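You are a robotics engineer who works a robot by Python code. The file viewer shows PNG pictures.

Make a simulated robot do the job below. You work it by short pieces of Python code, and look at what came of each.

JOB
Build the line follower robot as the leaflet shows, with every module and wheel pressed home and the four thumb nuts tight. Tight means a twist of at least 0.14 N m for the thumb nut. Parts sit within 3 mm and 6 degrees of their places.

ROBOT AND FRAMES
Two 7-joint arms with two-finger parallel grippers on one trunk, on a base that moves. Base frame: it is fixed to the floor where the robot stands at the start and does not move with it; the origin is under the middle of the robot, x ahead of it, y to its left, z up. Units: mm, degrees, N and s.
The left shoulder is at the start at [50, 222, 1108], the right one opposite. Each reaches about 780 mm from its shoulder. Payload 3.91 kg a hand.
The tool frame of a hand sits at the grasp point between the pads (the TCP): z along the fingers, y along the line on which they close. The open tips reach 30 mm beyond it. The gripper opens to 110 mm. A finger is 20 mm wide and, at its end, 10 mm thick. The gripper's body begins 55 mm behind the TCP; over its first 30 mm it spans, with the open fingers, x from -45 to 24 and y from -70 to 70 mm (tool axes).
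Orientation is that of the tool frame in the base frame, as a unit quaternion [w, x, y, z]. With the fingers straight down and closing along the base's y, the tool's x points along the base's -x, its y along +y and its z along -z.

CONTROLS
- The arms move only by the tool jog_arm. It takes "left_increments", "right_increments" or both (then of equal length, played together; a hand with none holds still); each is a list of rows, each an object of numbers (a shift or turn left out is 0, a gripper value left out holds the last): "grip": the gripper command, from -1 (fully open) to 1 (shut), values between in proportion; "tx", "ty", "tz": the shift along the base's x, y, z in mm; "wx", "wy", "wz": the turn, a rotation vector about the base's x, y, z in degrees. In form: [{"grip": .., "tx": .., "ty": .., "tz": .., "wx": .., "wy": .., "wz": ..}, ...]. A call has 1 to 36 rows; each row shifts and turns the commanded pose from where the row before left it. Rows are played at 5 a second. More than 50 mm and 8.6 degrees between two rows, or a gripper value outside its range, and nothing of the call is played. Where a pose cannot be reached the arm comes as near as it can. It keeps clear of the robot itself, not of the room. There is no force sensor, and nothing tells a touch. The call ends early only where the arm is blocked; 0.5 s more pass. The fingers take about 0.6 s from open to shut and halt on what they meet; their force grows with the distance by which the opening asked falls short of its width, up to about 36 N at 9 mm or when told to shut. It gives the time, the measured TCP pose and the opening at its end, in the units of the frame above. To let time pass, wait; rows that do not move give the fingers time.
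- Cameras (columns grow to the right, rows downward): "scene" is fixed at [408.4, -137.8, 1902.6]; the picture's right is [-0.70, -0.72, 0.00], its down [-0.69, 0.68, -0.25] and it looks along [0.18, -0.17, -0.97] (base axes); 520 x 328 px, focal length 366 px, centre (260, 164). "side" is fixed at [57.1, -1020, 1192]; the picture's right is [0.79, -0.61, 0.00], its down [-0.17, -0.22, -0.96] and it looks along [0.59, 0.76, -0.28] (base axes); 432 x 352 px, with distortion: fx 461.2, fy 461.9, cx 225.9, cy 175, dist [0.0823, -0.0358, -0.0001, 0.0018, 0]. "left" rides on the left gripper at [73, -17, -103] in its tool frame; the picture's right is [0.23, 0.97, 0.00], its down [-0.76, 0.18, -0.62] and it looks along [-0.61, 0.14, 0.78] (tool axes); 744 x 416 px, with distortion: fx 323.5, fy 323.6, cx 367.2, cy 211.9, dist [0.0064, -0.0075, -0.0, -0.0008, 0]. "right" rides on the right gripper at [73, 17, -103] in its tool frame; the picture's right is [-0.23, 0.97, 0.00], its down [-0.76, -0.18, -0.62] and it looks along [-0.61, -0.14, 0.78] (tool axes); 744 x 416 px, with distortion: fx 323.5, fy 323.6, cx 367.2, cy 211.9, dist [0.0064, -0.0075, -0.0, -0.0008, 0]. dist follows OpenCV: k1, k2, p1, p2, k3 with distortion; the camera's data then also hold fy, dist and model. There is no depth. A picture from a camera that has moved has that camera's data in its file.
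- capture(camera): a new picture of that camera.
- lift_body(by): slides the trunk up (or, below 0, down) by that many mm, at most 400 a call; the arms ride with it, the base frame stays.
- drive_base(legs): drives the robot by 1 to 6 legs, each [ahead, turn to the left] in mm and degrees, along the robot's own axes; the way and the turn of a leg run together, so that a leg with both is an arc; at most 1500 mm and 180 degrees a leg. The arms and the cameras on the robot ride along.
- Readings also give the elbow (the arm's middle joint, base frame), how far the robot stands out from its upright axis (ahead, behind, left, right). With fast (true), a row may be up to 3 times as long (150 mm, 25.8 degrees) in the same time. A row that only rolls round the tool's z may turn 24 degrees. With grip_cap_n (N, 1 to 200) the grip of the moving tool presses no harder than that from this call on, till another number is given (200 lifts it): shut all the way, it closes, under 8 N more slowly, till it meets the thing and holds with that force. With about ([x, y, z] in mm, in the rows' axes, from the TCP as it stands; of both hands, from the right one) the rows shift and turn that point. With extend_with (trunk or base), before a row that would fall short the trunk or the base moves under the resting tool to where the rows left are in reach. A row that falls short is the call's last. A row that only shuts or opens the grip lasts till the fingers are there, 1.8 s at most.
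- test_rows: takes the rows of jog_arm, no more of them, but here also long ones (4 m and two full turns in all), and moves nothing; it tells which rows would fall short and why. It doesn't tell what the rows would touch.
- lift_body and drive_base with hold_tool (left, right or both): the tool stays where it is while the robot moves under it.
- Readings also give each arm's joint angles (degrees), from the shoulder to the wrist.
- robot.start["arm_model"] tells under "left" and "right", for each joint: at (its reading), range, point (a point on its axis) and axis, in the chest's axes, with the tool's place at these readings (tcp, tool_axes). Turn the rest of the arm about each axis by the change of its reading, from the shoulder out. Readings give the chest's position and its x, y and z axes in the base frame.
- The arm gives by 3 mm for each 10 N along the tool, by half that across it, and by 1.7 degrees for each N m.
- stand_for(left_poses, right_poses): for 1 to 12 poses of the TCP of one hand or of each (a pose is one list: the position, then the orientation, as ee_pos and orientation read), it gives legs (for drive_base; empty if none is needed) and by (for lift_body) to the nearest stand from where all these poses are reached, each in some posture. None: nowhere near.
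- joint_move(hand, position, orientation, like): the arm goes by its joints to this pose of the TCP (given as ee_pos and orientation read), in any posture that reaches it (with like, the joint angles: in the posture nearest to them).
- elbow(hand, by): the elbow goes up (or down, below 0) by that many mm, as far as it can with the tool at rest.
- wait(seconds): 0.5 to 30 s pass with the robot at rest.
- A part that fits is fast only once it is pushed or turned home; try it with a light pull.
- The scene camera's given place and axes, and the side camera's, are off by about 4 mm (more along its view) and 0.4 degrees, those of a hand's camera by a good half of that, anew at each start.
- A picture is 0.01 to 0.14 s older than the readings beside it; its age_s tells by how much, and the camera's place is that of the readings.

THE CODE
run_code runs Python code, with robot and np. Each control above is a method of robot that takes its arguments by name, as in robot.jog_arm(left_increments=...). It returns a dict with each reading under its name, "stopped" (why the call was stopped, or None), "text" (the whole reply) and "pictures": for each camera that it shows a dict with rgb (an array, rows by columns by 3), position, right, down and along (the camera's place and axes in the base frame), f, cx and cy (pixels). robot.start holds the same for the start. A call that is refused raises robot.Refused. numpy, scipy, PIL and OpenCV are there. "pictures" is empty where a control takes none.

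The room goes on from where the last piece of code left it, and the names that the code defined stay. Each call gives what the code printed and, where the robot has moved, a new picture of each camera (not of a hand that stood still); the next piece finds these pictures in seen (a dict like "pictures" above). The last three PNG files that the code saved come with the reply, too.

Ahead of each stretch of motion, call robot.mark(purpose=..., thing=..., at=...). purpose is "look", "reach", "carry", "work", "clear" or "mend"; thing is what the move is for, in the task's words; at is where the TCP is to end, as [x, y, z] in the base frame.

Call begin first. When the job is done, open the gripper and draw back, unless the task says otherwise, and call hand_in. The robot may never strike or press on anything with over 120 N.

Request:
begin()

```text
The code runs in /workdir/runs/start0.
time_s: 0.0
left_ee_pos: [396.3, -76.7, 1150.2]
left_orientation: [0.0, 0.0, 1.0, -0.001]
left_finger_gap: 110.3
left_joint angles: [117.6, -3.9, -80.6, 65.8, -66.9, 107.0, -104.3]
left_elbow: [311.2, 181.3, 1246.2]
right_ee_pos: [266.5, -368.8, 1050.2]
right_orientation: [0.0, 0.0, 1.0, -0.001]
right_finger_gap: 110.0
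right_joint angles: [28.2, 118.6, -12.7, 128.2, 120.8, -88.2, 27.4]
right_elbow: [1.8, -486.5, 1239.1]
trunk travel left (down, up): [-350.0, 132.0]
robot x, y, heading: [-1.1, -0.3, 0.1]
stands out: [441.0, 293.0, 293.0, 559.0]
chest position: [-0.0, 0.2, 1107.7]
chest axes: [[1.0, 0.0, 0.0], [0.0, 1.0, 0.0], [0.0, 0.0, 1.0]]
at 0 s; pictures: scene, right, left, side
```

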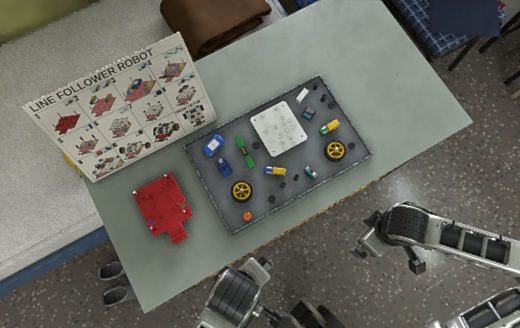

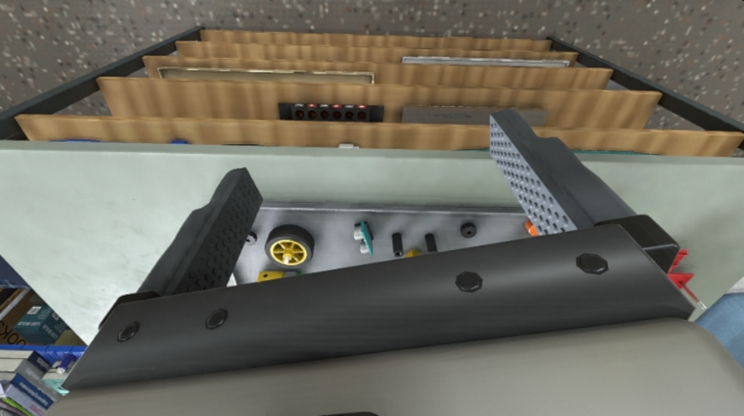

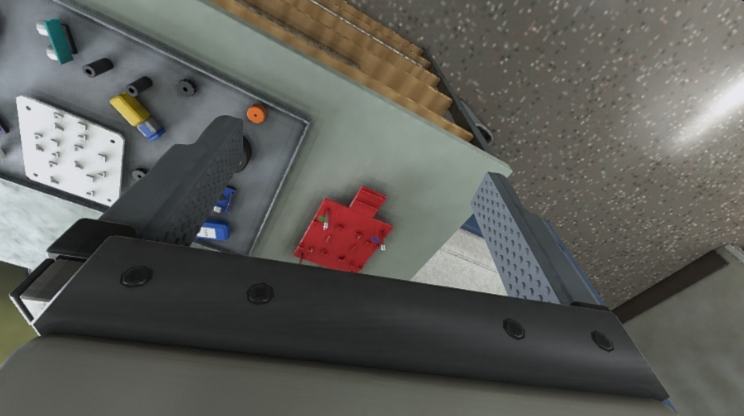

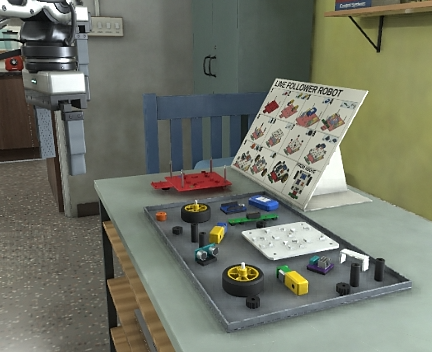

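```python
import cv2, numpy as np
from PIL import Image
print(robot.start.keys())
print({k:v for k,v in robot.start.items() if k not in('pictures','text')})
for c,p in robot.start['pictures'].items():
    print(c,{k:v for k,v in p.items() if k!='rgb'})
def save(img,name,s=1,box=None):
    if box is not None:
        x0,y0,x1,y1=box; img=img[y0:y1,x0:x1]
    img=cv2.resize(img,None,fx=s,fy=s,interpolation=cv2.INTER_CUBIC)
    Image.fromarray(img).save(name)
P0=robot.start['pictures']
save(P0['scene']['rgb'],'a.png',6,(10,20,230,200))
save(P0['scene']['rgb'],'b.png',5,(120,60,390,260))
save(P0['side']['rgb'],'c.png',4,(130,60,432,350))
```

```text
dict_keys(['stopped', 'text', 'time_s', 'left_ee_pos', 'left_orientation', 'left_finger_gap', 'left_joint angles', 'left_elbow', 'right_ee_pos', 'right_orientation', 'right_finger_gap', 'right_joint angles', 'right_elbow', 'trunk travel left (down, up)', 'robot x, y, heading', 'stands out', 'chest position', 'chest axes', 'pictures', 'arm_model'])
{'stopped': None, 'time_s': 0.0, 'left_ee_pos': [396.3, -76.7, 1150.2], 'left_orientation': [0.0, 0.0, 1.0, -0.001], 'left_finger_gap': 110.3, 'left_joint angles': [117.6, -3.9, -80.6, 65.8, -66.9, 107.0, -104.3], 'left_elbow': [311.2, 181.3, 1246.2], 'right_ee_pos': [266.5, -368.8, 1050.2], 'right_orientation': [0.0, 0.0, 1.0, -0.001], 'right_finger_gap': 110.0, 'right_joint angles': [28.2, 118.6, -12.7, 128.2, 120.8, -88.2, 27.4], 'right_elbow': [1.8, -486.5, 1239.1], 'trunk travel left (down, up)': [-350.0, 132.0], 'robot x, y, heading': [-1.1, -0.3, 0.1], 'stands out': [441.0, 293.0, 293.0, 559.0], 'chest position': [-0.0, 0.2, 1107.7], 'chest axes': [[1.0, 0.0, 0.0], [0.0, 1.0, 0.0], [0.0, 0.0, 1.0]], 'arm_model': {'left': {'at': [117.63, -3.9, -80.56, 65.84, -66.9, 107.04, -104.34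], 'range': [[-66.0, 170.0], [-23.0, 147.0], [-147.0, 147.0], [2.0, 144.0], [-164.0, 164.0], [-115.0, 115.0], [-172.0, 172.0]], 'point': [[50.0, 157.8, 0.0], [50.0, 222.2, 0.0], [128.9, 216.2, 41.3], [310.3, 182.3, 140.0], [349.5, 103.8, 174.6], [396.2, -77.5, 232.1], [396.2, -77.5, 177.1]], 'axis': [[0.0, -1.0, 0.0], [-0.4638, 0.0, 0.8859], [-0.8839, 0.068, -0.4627], [0.4476, -0.1637, -0.8791], [-0.2381, 0.9258, -0.2937], [0.9684, 0.2492, 0.0004], [-0.0005, 0.0005, 1.0]], 'slides': [False, False, False, False, False, False, False], 'tcp': [396.3, -77.6, 42.1], 'tool_axes': [[-1.0, -0.0015, -0.0005], [-0.0015, 1.0, -0.0005], [0.0005, -0.0005, -1.0]]}, 'right': {'at': [28.17, 118.58, -12.67, 128.16, 120.76, -88.19, 27.39], 'range': [[-66.0, 170.0], [-23.0, 147.0], [-147.0, 147.0], [2.0, 144.0], [-164.0, 164.0], [-115.0, 115.0], [-172.0, 172.0]], 'point': [[50.0, -157.8, 0.0], [50.0, -222.2, 0.0], [29.8, -300.6, 37.7], [1.8, -485.7, 131.3], [91.8, -458.4, 138.6], [265.6, -368.3, 132.4], [265.6, -368.3, 77.4]], 'axis': [[0.0, -1.0, 0.0], [-0.8815, 0.0, -0.4721], [-0.2259, -0.8781, 0.4217], [-0.2112, 0.4668, 0.8588], [0.8873, 0.46, -0.0318], [0.4603, -0.8878, 0.0002], [0.0, -0.0003, -1.0]], 'slides': [False, False, False, False, False, False, False], 'tcp': [265.5, -368.3, -57.6], 'tool_axes': [[-1.0, -0.0002, 0.0], [-0.0002, 1.0, -0.0003], [0.0, -0.0003, -1.0]]}}}
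scene {'position': array([ 408.4, -137.8, 1902.6]), 'right': array([-0.6973, -0.7168,  0.    ]), 'down': array([-0.694 ,  0.6751, -0.2503]), 'along': array([ 0.1794, -0.1745, -0.9682]), 'f': 365.5, 'cx': 260.0, 'cy': 164.0, 'age_s': 0.033}
right {'position': array([ 192. , -352.3, 1153.9]), 'right': array([ 2.265e-01,  9.740e-01, -4.000e-04]), 'down': array([ 0.7605, -0.1767,  0.6248]), 'along': array([ 0.6085, -0.1418, -0.7807]), 'f': 323.5, 'cx': 367.2, 'cy': 211.9, 'fy': 323.6, 'dist': array([ 0.0064, -0.0075, -0.    , -0.0008,  0.    ]), 'model': 'radial', 'age_s': 0.036}
left {'position': array([ 321.7,  -92.7, 1251.9]), 'right': array([-2.288e-01,  9.735e-01, -9.000e-04]), 'down': array([0.7606, 0.1794, 0.6239]), 'along': array([ 0.6076,  0.142 , -0.7814]), 'f': 323.5, 'cx': 367.2, 'cy': 211.9, 'fy': 323.6, 'dist': array([ 0.0064, -0.0075, -0.    , -0.0008,  0.    ]), 'model': 'radial', 'age_s': 0.042}
side {'position': array([   57.1, -1020. ,  1192. ]), 'right': array([ 0.7924, -0.61  ,  0.    ]), 'down': array([-0.1679, -0.2181, -0.9614]), 'along': array([ 0.5864,  0.7618, -0.2752]), 'f': 461.2, 'cx': 225.9, 'cy': 175.0, 'fy': 461.9, 'dist': array([ 0.0823, -0.0358, -0.0001,  0.0018,  0.    ]), 'model': 'radial', 'age_s': 0.033}
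at 0 s; pictures: a.png, b.png, c.png
```

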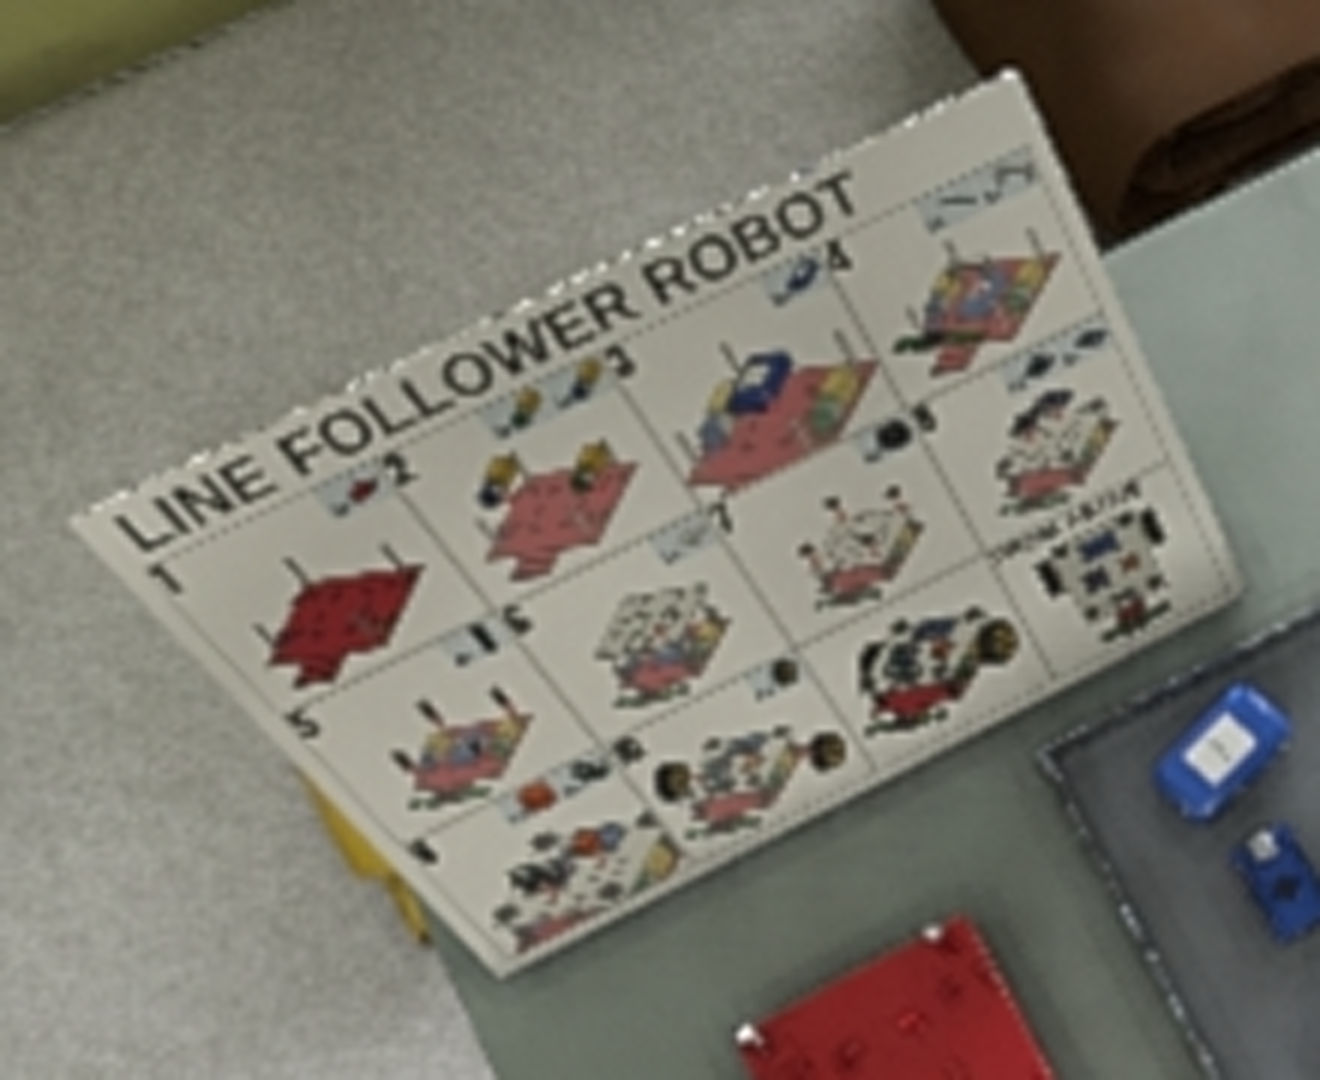

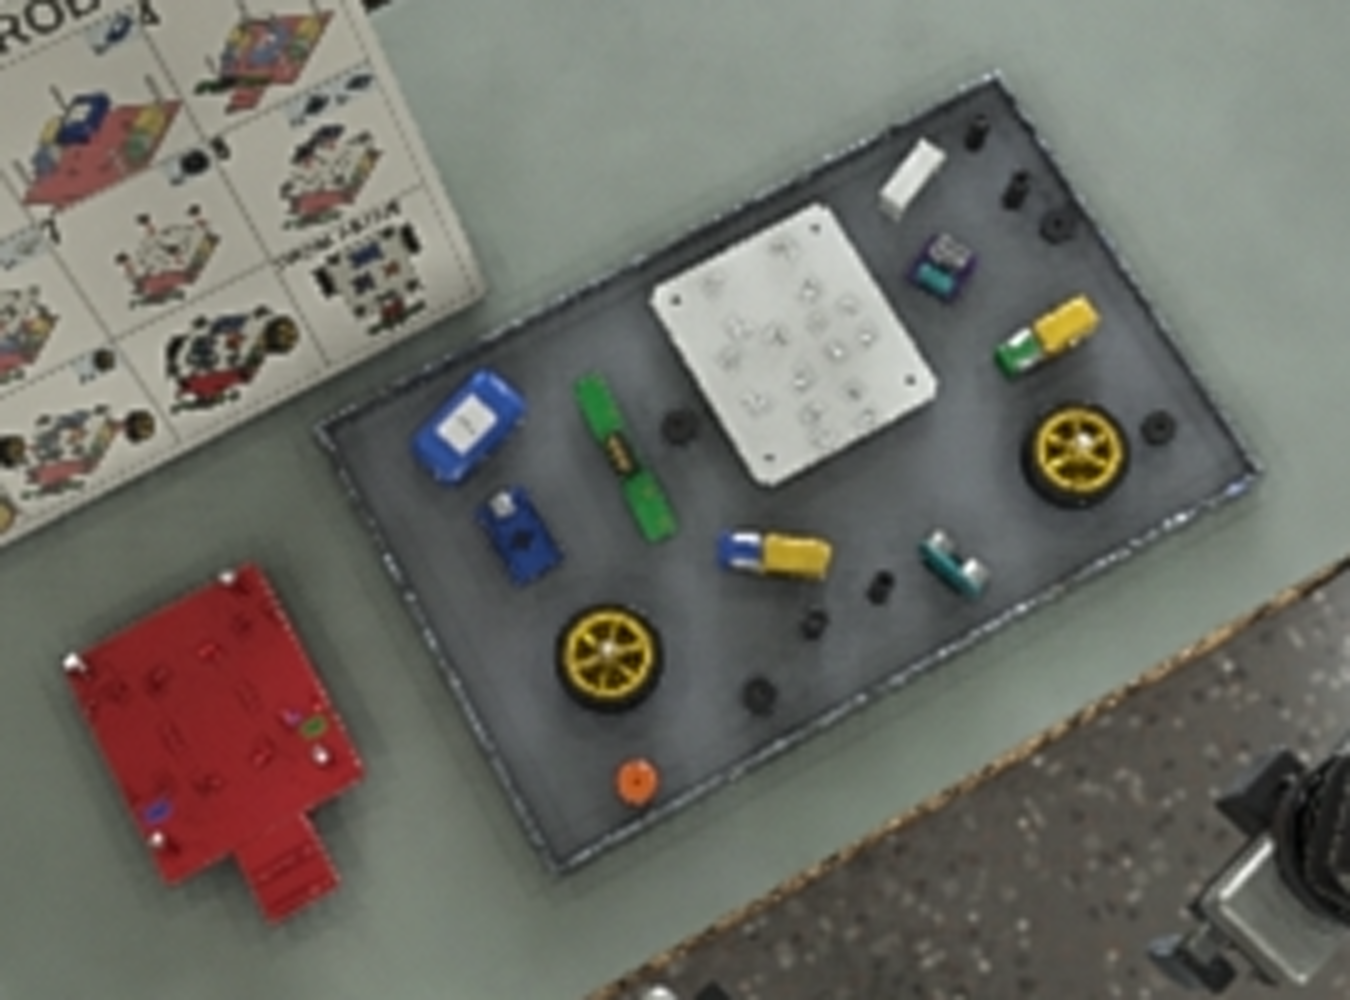

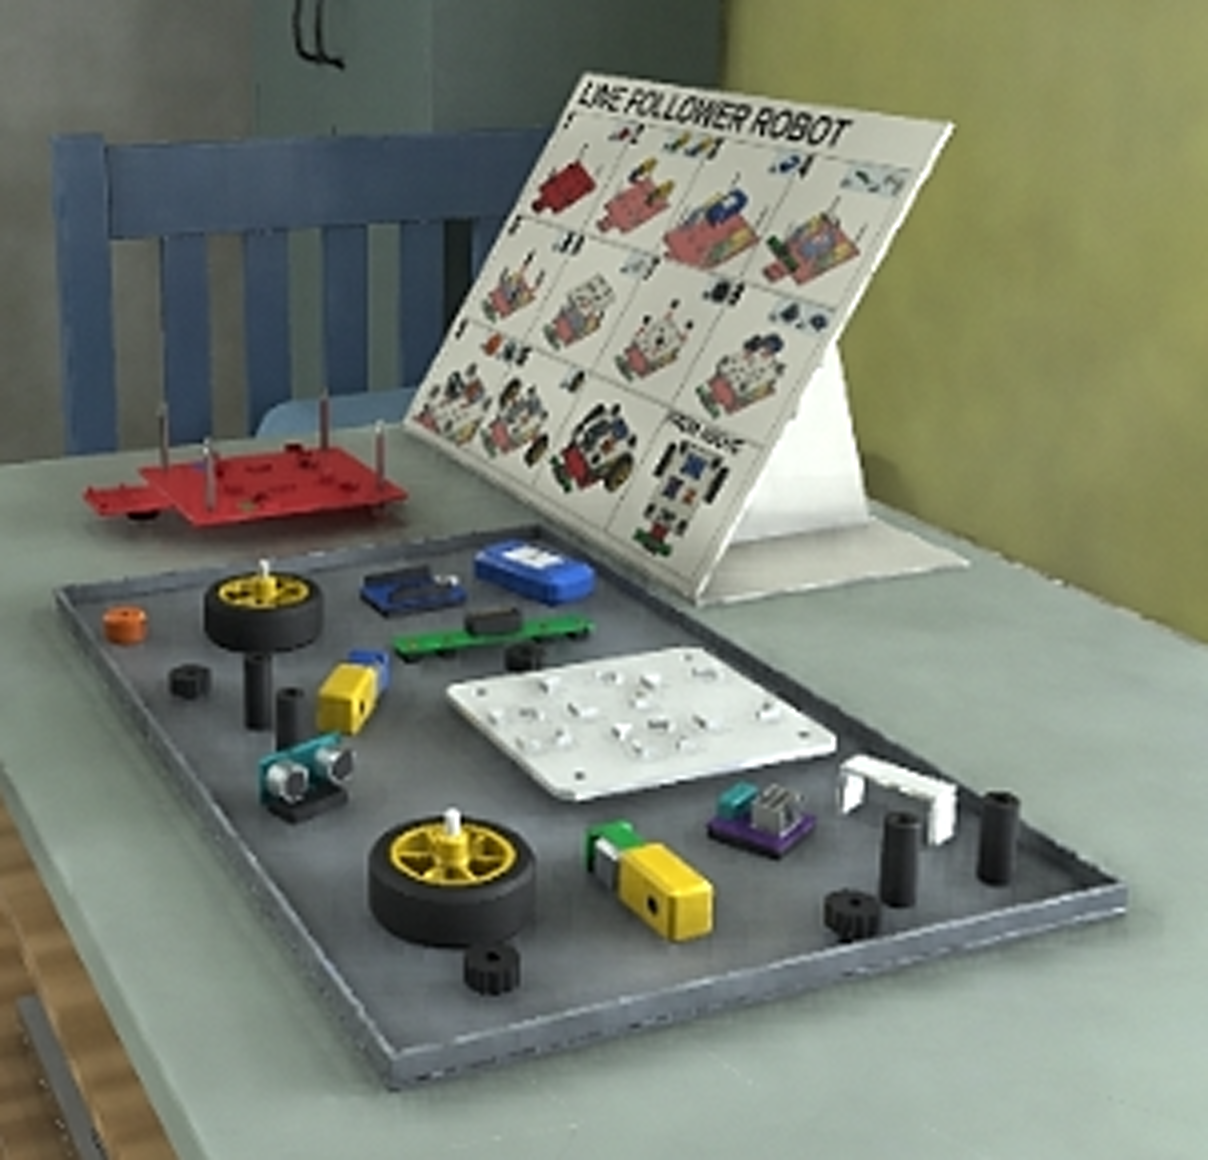

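```python
from scipy.spatial.transform import Rotation as Rot
def camK(p):
    K=np.array([[p['f'],0,p['cx']],[0,p.get('fy',p['f']),p['cy']],[0,0,1.]])
    d=np.array(p['dist'],float) if 'dist' in p else np.zeros(5)
    return K,d
def camR(p):
    R=np.array([p['right'],p['down'],p['along']],float)
    U,_,Vt=np.linalg.svd(R); return U@Vt
def ray(p,uv):
    K,d=camK(p)
    n=cv2.undistortPoints(np.array(uv,float).reshape(-1,1,2),K,d).reshape(-1,2)
    v=np.c_[n,np.ones(len(n))]@camR(p)
    v/=np.linalg.norm(v,axis=1)[:,None]
    return v[0] if np.ndim(uv)==1 else v
def onz(p,uv,z):
    v=ray(p,uv); o=np.array(p['position'],float)
    if v.ndim==1: return o+v*(z-o[2])/v[2]
    return o+v*((z-o[2])/v[:,2])[:,None]
def proj(p,X):
    K,d=camK(p); X=np.array(X,float); one=X.ndim==1
    Xc=(X.reshape(-1,3)-p['position'])@camR(p).T
    uv,_=cv2.projectPoints(Xc,np.zeros(3),np.zeros(3),K,d)
    uv=uv.reshape(-1,2)
    return uv[0] if one else uv
def tri(obs):
    A=np.zeros((3,3));b=np.zeros(3)
    for p,uv in obs:
        v=ray(p,uv);M=np.eye(3)-np.outer(v,v);A+=M;b+=M@p['position']
    X=np.linalg.solve(A,b)
    return X,[np.round(proj(p,X)-uv,1) for p,uv in obs]
np.set_printoptions(precision=2,suppress=True,linewidth=150)
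sc,sd,L0,R0=P0['scene'],P0['side'],P0['left'],P0['right']
def cb(x,y): return (120+(x+.5)/5-.5,60+(y+.5)/5-.5)
def cc(x,y): return (130+(x+.5)/4-.5,60+(y+.5)/4-.5)
def ca(x,y): return (10+(x+.5)/6-.5,20+(y+.5)/6-.5)
print('tray c1',tri([(sc,cb(1260,465)),(sd,cc(392,1062))]))
print('tray c2',tri([(sc,cb(995,72)),(sd,cc(1125,885))]))
print('tray c3',tri([(sc,cb(558,868)),(sd,cc(58,590)),(L0,(310,122))]))
print('orange',tri([(sc,cb(637,780)),(sd,cc(125,612)),(L0,(256,115))]))
print('wheel1 tip',tri([(sc,cb(1084,442)),(sd,cc(453,812))]))
print('wheel2 tip',tri([(sc,cb(609,651)),(sd,cc(265,563))]))
print('post',tri([(sc,cb(72,662)),(sd,cc(325,388))]))
print('post',tri([(sc,cb(227,577)),(sd,cc(380,422))]))
print('post',tri([(sc,cb(321,755)),(sd,cc(208,438))]))
print('post',tri([(sc,cb(157,839)),(sd,cc(162,402))]))
print('leaf TL',tri([(sc,ca(72,515)),(sd,cc(582,73))]))
print('leaf TR',tri([(sc,ca(1012,70)),(sd,cc(952,122))]))
print('leaf BR',tri([(sc,ca(1245,592)),(sd,cc(695,598))]))
print('leaf BL',tri([(sc,ca(503,975)),(sd,cc(405,428))]))
print('table corner',tri([(sc,(144,312)),(sd,(94,181)),(L0,(511,167))]))
```

```text
tray c1 (array([ 391.18, -597.09,  831.98]), [array([0.4, 1.5]), array([ 3.5, -0.9])])
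tray c2 (array([ 689.  , -674.69,  832.04]), [array([-0. ,  0.4]), array([ 0.9, -0.3])])
tray c3 (array([ 513.79, -127.01,  834.25]), [array([0.6, 0.9]), array([ 1.1, -0.1]), array([0.3, 0.7])])
orange (array([ 517.78, -195.36,  840.63]), [array([0.9, 0.6]), array([ 1. , -0.1]), array([1.3, 1.1])])
wheel1 tip (array([ 476.55, -520.52,  864.91]), [array([0.1, 0.5]), array([ 0.9, -0.3])])
wheel2 tip (array([ 582.32, -232.53,  864.83]), [array([0.1, 0.3]), array([ 0.4, -0.1])])
post (array([783.66,  -9.65, 889.15]), [array([0.1, 0.4]), array([ 0.4, -0.1])])
post (array([ 760.21, -103.62,  888.32]), [array([0.1, 0.5]), array([ 0.6, -0.2])])
post (array([646.54, -75.5 , 890.25]), [array([0.1, 0.4]), array([ 0.5, -0.1])])
post (array([672.78,  19.94, 890.55]), [array([0.3, 1.1]), array([ 1.1, -0.2])])
leaf TL (array([1057.07,   26.53, 1089.31]), [array([0.3, 1.9]), array([ 1.4, -0.6])])
leaf TR (array([ 952.88, -377.72, 1087.8 ]), [array([-0. ,  0.5]), array([ 0.5, -0.3])])
leaf BR (array([ 807.6 , -338.01,  825.45]), [array([0. , 0.4]), array([ 0.5, -0.2])])
leaf BL (array([916.2 ,  67.52, 822.91]), [array([0.1, 0.7]), array([ 0.6, -0.2])])
table corner (array([525.87, 190.37, 815.88]), [array([1.9, 0.2]), array([1.2, 0.8]), array([3.1, 2.6])])
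at 0 s; pictures: none, as the robot has not moved
```

```python
# table edge from the scene picture
e=onz(sc,[(144,312),(472,122)],819)
print(e); dv=(e[0]-e[1]); dv/=np.linalg.norm(dv); TH=np.degrees(np.arctan2(-dv[0],dv[1])); print(TH)
RT=Rot.from_euler('z',TH,degrees=True).as_matrix()
def T2B(p): return np.array(p,float)@RT.T
def B2T(p): return np.array(p,float)@RT
print(B2T(e))
def ortho(p,z,u0,u1,v0,v1,s=2,grid=50,R=None,o=np.zeros(3),interp=cv2.INTER_CUBIC):
    # picture: up=+u, left=+v
    R=RT if R is None else R
    us=u1-(np.arange(int((u1-u0)*s))+.5)/s; vs=v1-(np.arange(int((v1-v0)*s))+.5)/s
    U,V=np.meshgrid(us,vs,indexing='ij')
    X=np.stack([U,V,np.full_like(U,z)],-1).reshape(-1,3)@R.T+o
    Xc=(X-p['position'])@camR(p).T
    K,d=camK(p)
    x=Xc[:,0]/Xc[:,2];y=Xc[:,1]/Xc[:,2];r2=x*x+y*y
    k=1+d[0]*r2+d[1]*r2*r2
    xd=x*k+2*d[2]*x*y+d[3]*(r2+2*x*x); yd=y*k+d[2]*(r2+2*y*y)+2*d[3]*x*y
    mx=(K[0,0]*xd+K[0,2]); my=(K[1,1]*yd+K[1,2]); bad=(Xc[:,2]<=0)|(r2>3); mx[bad]=-99
    im=cv2.remap(p['rgb'],mx.reshape(U.shape).astype(np.float32),my.reshape(U.shape).astype(np.float32),interp)
    if grid:
        ov=im.copy()
        for u in np.arange(np.ceil(u0/grid)*grid,u1,grid):
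            r=int(round((u1-u)*s-.5)); cv2.line(ov,(0,r),(im.shape[1],r),(0,255,255),1)
        for v in np.arange(np.ceil(v0/grid)*grid,v1,grid):
            c=int(round((v1-v)*s-.5)); cv2.line(ov,(c,0),(c,im.shape[0]),(0,255,255),1)
        im=cv2.addWeighted(ov,.3,im,.7,0)
        for u in np.arange(np.ceil(u0/grid)*grid,u1,grid):
            r=int(round((u1-u)*s-.5)); cv2.putText(im,'%g'%u,(2,r-2),0,.45,(255,255,0),1)
        for v in np.arange(np.ceil(v0/grid)*grid,v1,grid):
            c=int(round((v1-v)*s-.5)); cv2.putText(im,'%g'%v,(c+2,12),0,.45,(255,255,0),1)
    return im
save(ortho(sc,835,400,920,-560,360,s=1.8),'a.png')
# shelves/legs under the table
print('legs on floor',B2T(onz(R0,[(200,27),(552,37)],0)))
save(R0['rgb'],'b.png',2); save(L0['rgb'],'c.png',2)
```

```text
[[ 529.67  192.84  819.  ]
 [ 240.8  -908.15  819.  ]]
-14.701122073027225
[[ 463.39  320.94  819.  ]
 [ 463.39 -817.31  819.  ]]
legs on floor [[ 472.02 -810.2     0.  ]
 [ 467.82  302.86    0.  ]]
at 0 s; pictures: a.png, b.png, c.png
```

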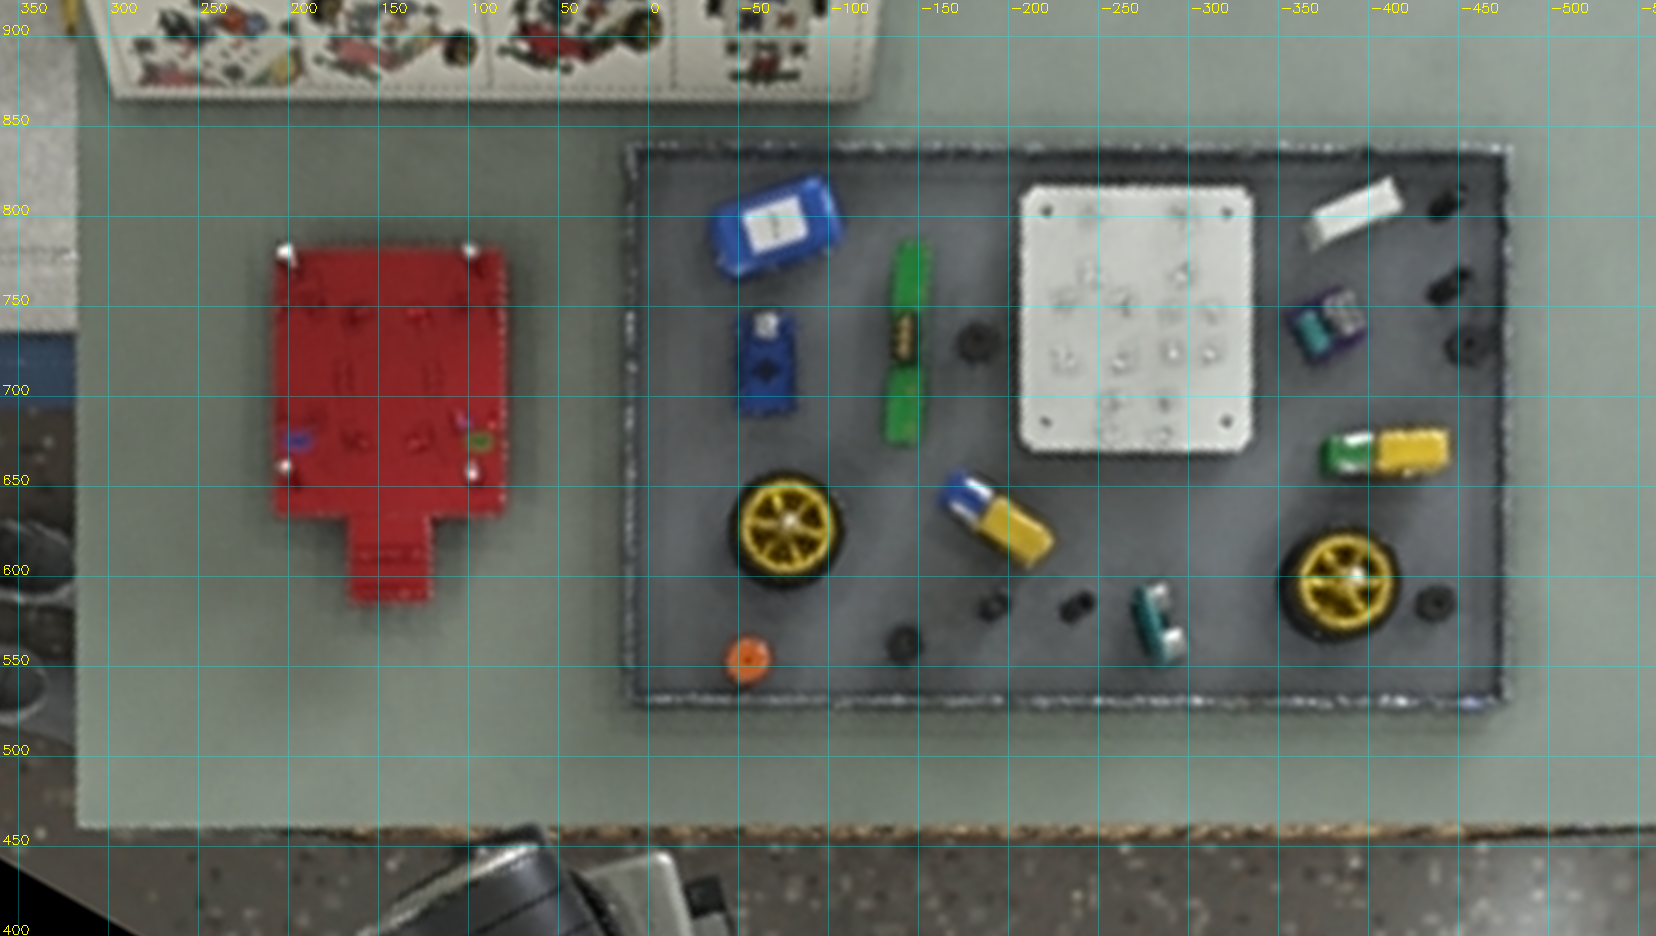

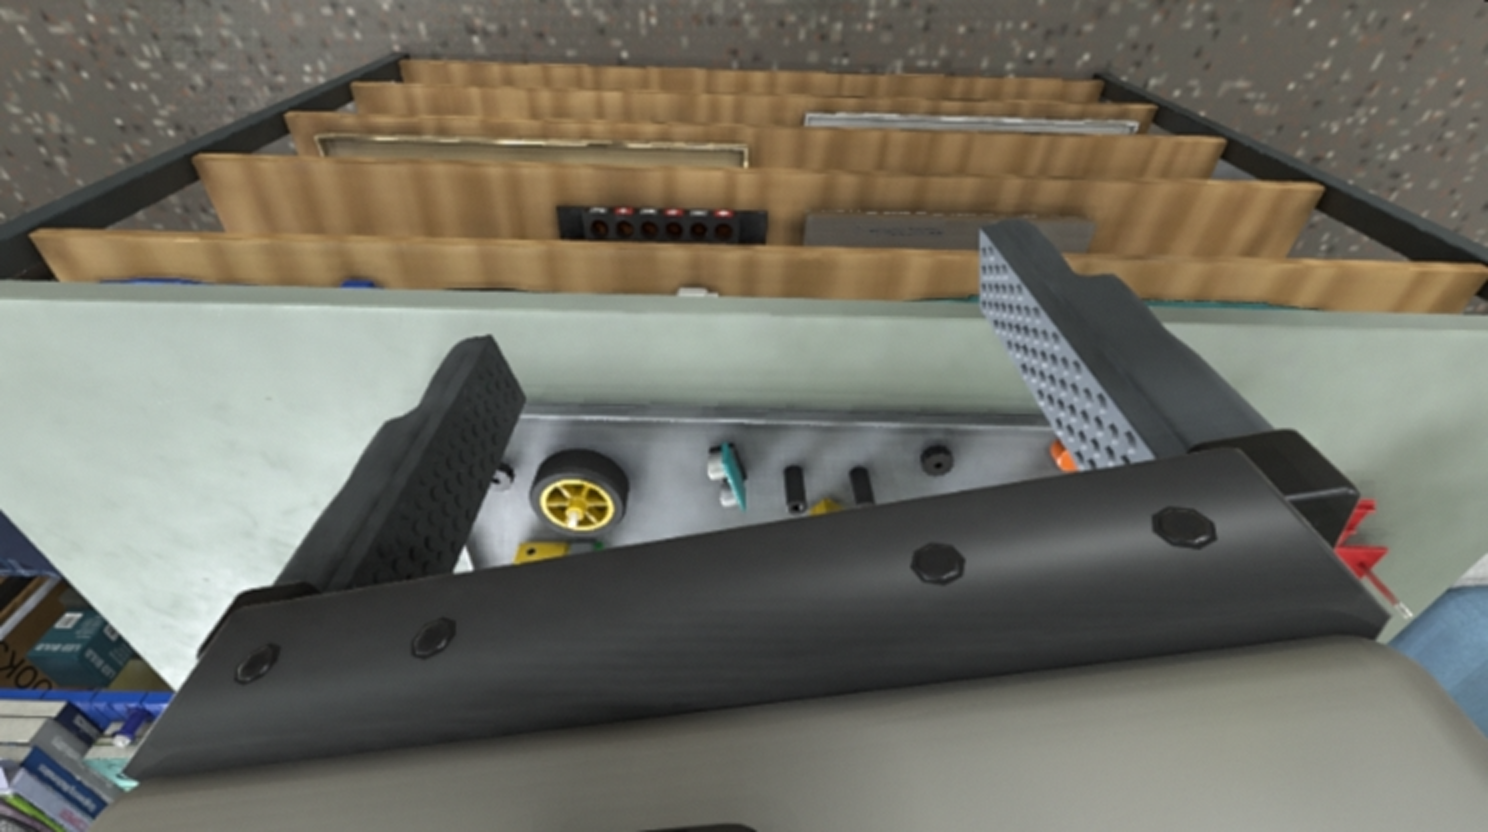

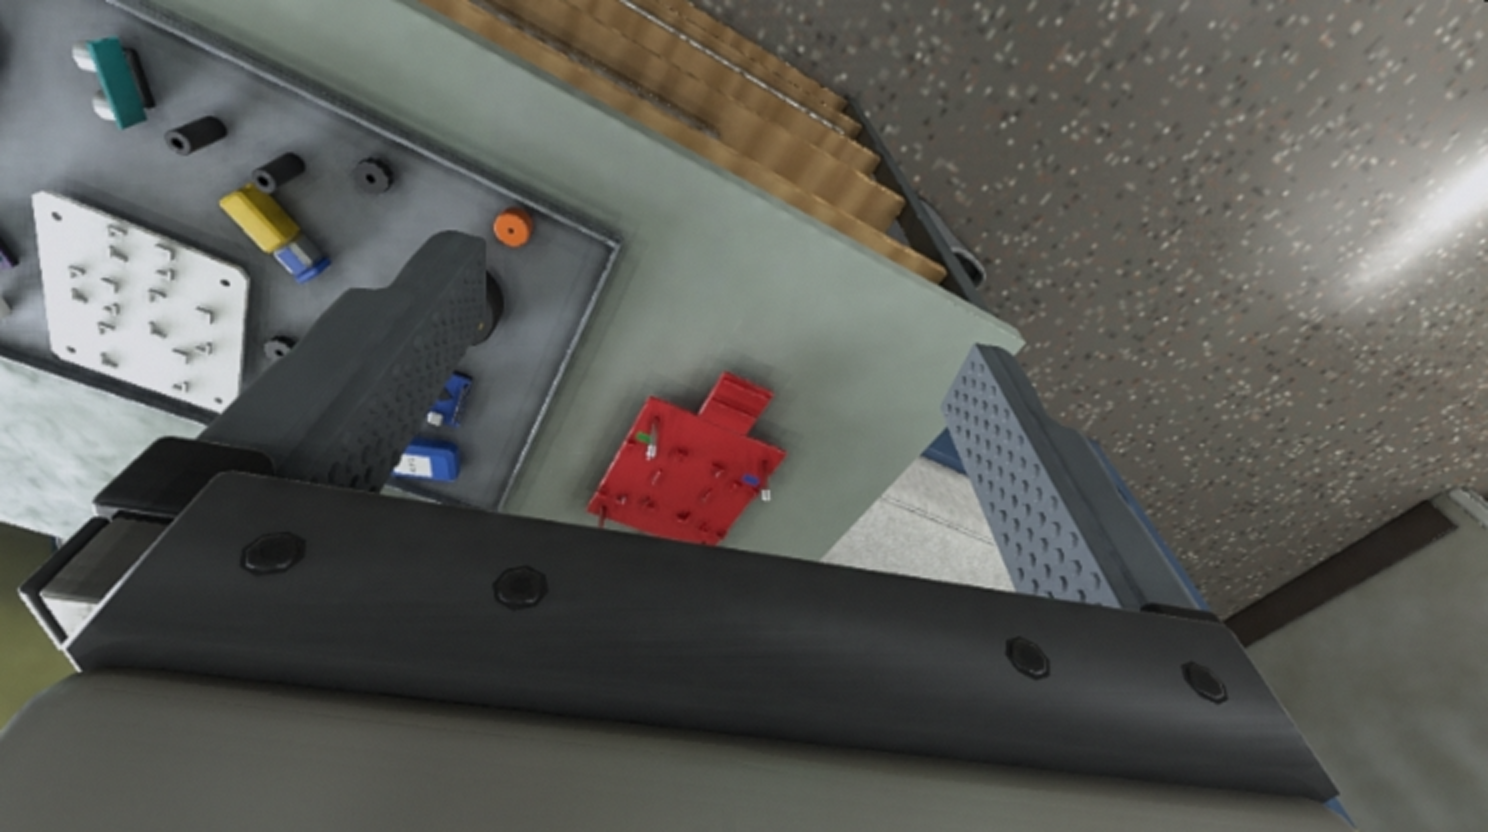

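```python
AM=robot.start['arm_model']
def fk(hand,q,full=False):
    m=AM[hand]; R=np.eye(3); t=np.zeros(3); pts=[];axs=[]
    for i in range(7):
        a=np.array(m['axis'][i]);a=a/np.linalg.norm(a);p=np.array(m['point'][i])
        pts.append(R@p+t);axs.append(R@a)
        Ri=Rot.from_rotvec(a*np.radians(q[i]-m['at'][i])).as_matrix()
        t=R@(p-Ri@p)+t; R=R@Ri
    P=R@np.array(m['tcp'])+t; Rt=R@np.array(m['tool_axes']).T
    return (P,Rt,np.array(pts),np.array(axs)) if full else (P,Rt)
for h in('left','right'):
    q=np.array(AM[h]['at'])
    for e in(2,10,20,30,40,60,90,120,144):
        q[3]=e; P,Rt,pts,_=fk(h,q,True); print(h,e,round(np.linalg.norm(pts[5]-pts[1])),end='; ')
    print()
def Rtool(yaw=0,pitch=0,roll=0):
    # table axes; yaw 0: fingers down, closing along v, camera on the robot's side; pitch>0: fingers point away from the camera side
    return RT@Rot.from_euler('z',yaw,degrees=True).as_matrix()@Rot.from_euler('y',-pitch,degrees=True).as_matrix()@Rot.from_euler('x',roll,degrees=True).as_matrix()@np.diag([-1.,1,-1])
def quat(R):
    x,y,z,w=Rot.from_matrix(R).as_quat(); return [float(w),float(x),float(y),float(z)]
def Rq(q): return Rot.from_quat([q[1],q[2],q[3],q[0]]).as_matrix()
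def pose(p,*a): return [float(x) for x in T2B(p)]+quat(Rtool(*a))
for kw in [dict(right_poses=[pose((762,194,900)),pose((803,-440,870)),pose((793,-70,860))]),
           dict(right_poses=[pose((762,194,900)),pose((803,-440,870))],left_poses=[pose((620,143,865))]),
           dict(left_poses=[pose((762,194,900))],right_poses=[pose((762,94,900))]),
           dict(left_poses=[pose((793,-70,860))],right_poses=[pose((803,-440,870))]),]:
    try:
        r=robot.stand_for(**kw); print(r['text'])
    except Exception as ex: print(ex)
```

```text
left 2 586; left 10 587; left 20 584; left 30 576; left 40 564; left 60 527; left 90 442; left 120 328; left 144 219; 
right 2 586; right 10 587; right 20 584; right 30 576; right 40 564; right 60 527; right 90 443; right 120 328; right 144 219; 
legs: [[0.0, -63.4], [167.7, 0.0], [0.0, 123.4]]
by: 0.0
legs: None
by: None
legs: None
by: None
legs: None
by: None
at 0 s; pictures: scene, side
```

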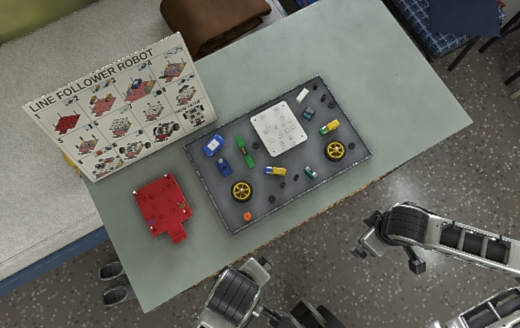

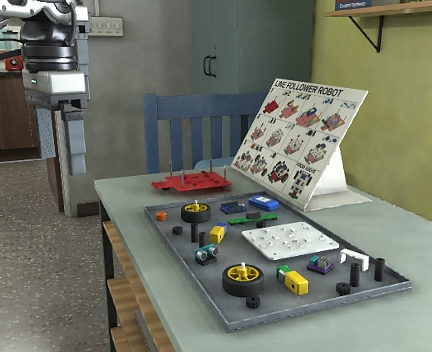

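```python
def legs_end(legs,x=0,y=0,h=0):
    for a,t in legs:
        tr=np.radians(t);hr=np.radians(h)
        if abs(t)<1e-6: x+=a*np.cos(hr);y+=a*np.sin(hr)
        else:
            r=a/tr; x+=r*(np.sin(hr+tr)-np.sin(hr)); y+=-r*(np.cos(hr+tr)-np.cos(hr))
        h+=t
    return x,y,h
import itertools
for ur,ul,vr,vl in [(700,700,-100,200),(730,730,-100,200),(760,760,-200,200),(800,600,-100,200),(840,560,-100,200),(860,520,-100,200),(880,480,-100,200),(780,680,-200,150),(820,600,-300,100),(850,560,-300,100),(900,None,-200,0),(930,None,-200,0),(950,None,-250,0),(750,750,-400,40),(770,770,-420,20)]:
    kw=dict(right_poses=[pose((ur,vr,900))])
    if ul: kw['left_poses']=[pose((ul,vl,900))]
    r=robot.stand_for(**kw)
    if r['legs'] is None: print(ur,ul,None); continue
    x,y,h=legs_end(r['legs']); print(ur,ul,B2T((x,y,0)),round(h-TH,1),r['by'])
```

```text
700 700 [145.09  38.07   0.  ] -0.3 0.0
730 730 [145.09  38.07   0.  ] -0.3 0.0
760 760 None
800 600 [145.09  38.07   0.  ] 14.7 0.0
840 560 [145.09  38.07   0.  ] 29.7 0.0
860 520 [145.09  38.07   0.  ] 44.7 0.0
880 480 [145.09  38.07   0.  ] 44.7 0.0
780 680 [145.09  38.07   0.  ] 14.7 0.0
820 600 [ 148.49 -271.21    0.  ] 29.7 0.0
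850 560 None
900 None [ 148.49 -271.21    0.  ] 74.7 0.0
930 None None
950 None None
750 750 None
770 770 None
at 0 s; pictures: scene, side
```

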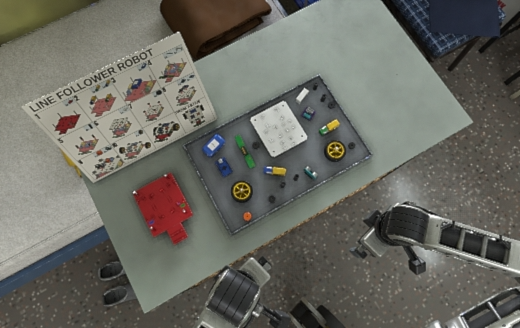

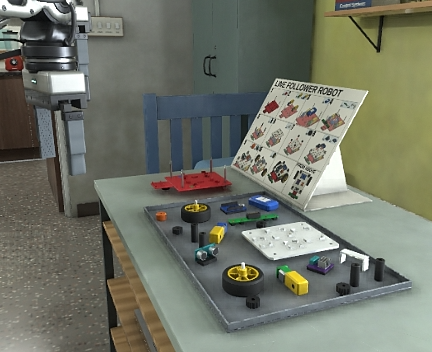

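```python
from scipy.optimize import fsolve, least_squares
ST=dict(robot.start)
def f(a):
    x,y,h=legs_end([(a[0],-30),(a[1],50.5)]); return B2T((x,y,0))[:2]-np.array([148,10])
a=fsolve(f,[60,90]); print(a)
robot.mark(purpose='reach',thing='line follower parts on the tray',at=[float(x) for x in T2B((580,-135,1050))])
r=robot.drive_base(legs=[[float(a[0]),-30],[float(a[1]),50.5]])
print(r['text']); ST=r
```

```text
[89.39 62.54]
time_s: 4.5
left_ee_pos: [543.5, 38.7, 1150.3]
left_orientation: [0.0, -0.178, 0.984, 0.0]
left_finger_gap: 110.3
left_joint angles: [117.6, -3.9, -80.5, 66.0, -66.9, 107.0, -104.3]
left_elbow: [373.7, 250.9, 1247.9]
right_ee_pos: [523.9, -278.5, 1050.8]
right_orientation: [0.0, -0.178, 0.984, 0.0]
right_finger_gap: 110.0
right_joint angles: [28.2, 118.6, -12.7, 128.2, 120.7, -88.2, 27.4]
right_elbow: [314.6, -481.2, 1238.2]
trunk travel left (down, up): [-350.0, 132.0]
robot x, y, heading: [145.4, -29.8, 20.8]
stands out: [441.0, 293.0, 293.0, 559.0]
chest position: [145.3, -28.2, 1107.3]
chest axes: [[0.9367, 0.3502, 0.0], [-0.3502, 0.9367, 0.0], [0.0, 0.0, 1.0]]
at 5 s; pictures: scene, right, left, side
```

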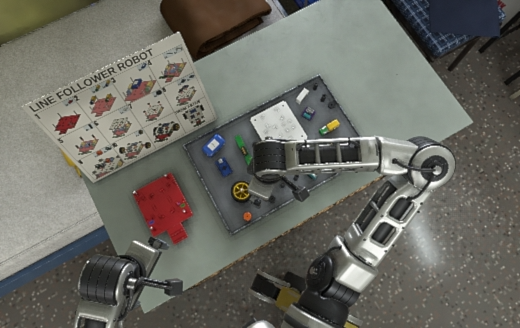

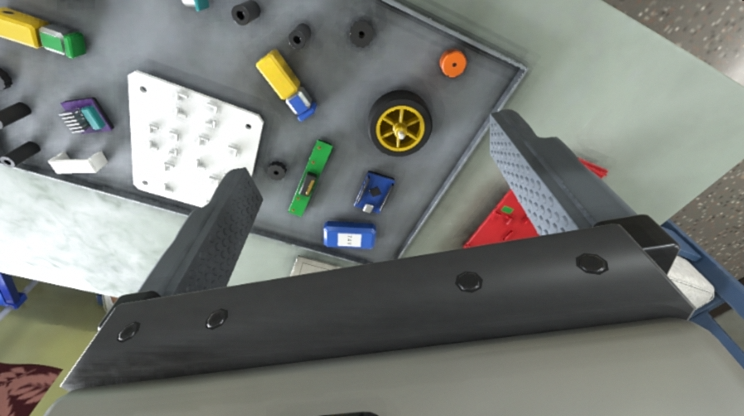

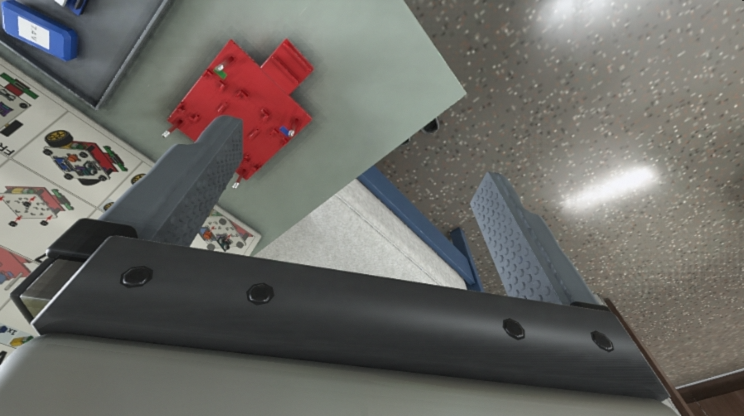

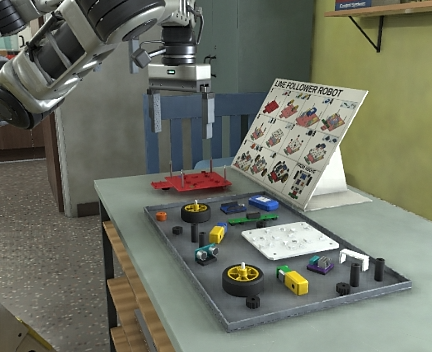

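```python
LOG=[]
def keep(tag,pics=None):
    pics=seen if pics is None else pics
    LOG.append((tag,{k:dict(v) for k,v in pics.items()},{k:v for k,v in ST.items() if k not in('pictures','text','arm_model')})); return LOG[-1][1]
LOG.append(('start',P0,{k:v for k,v in robot.start.items() if k not in('pictures','text','arm_model')}))
P1=keep('drove')
save(np.rot90(P1['right']['rgb'][0:280,0:540],2).copy(),'a.png',3)
save(np.rot90(P1['left']['rgb'][0:280,0:340],2).copy(),'b.png',4)
save(P1['scene']['rgb'],'c.png',4,(60,130,460,328))
print(B2T((145.4,-29,0)),20.6-TH)
```

```text
[148.     8.85   0.  ] 35.30112207302723
at 5 s; pictures: a.png, b.png, c.png
```

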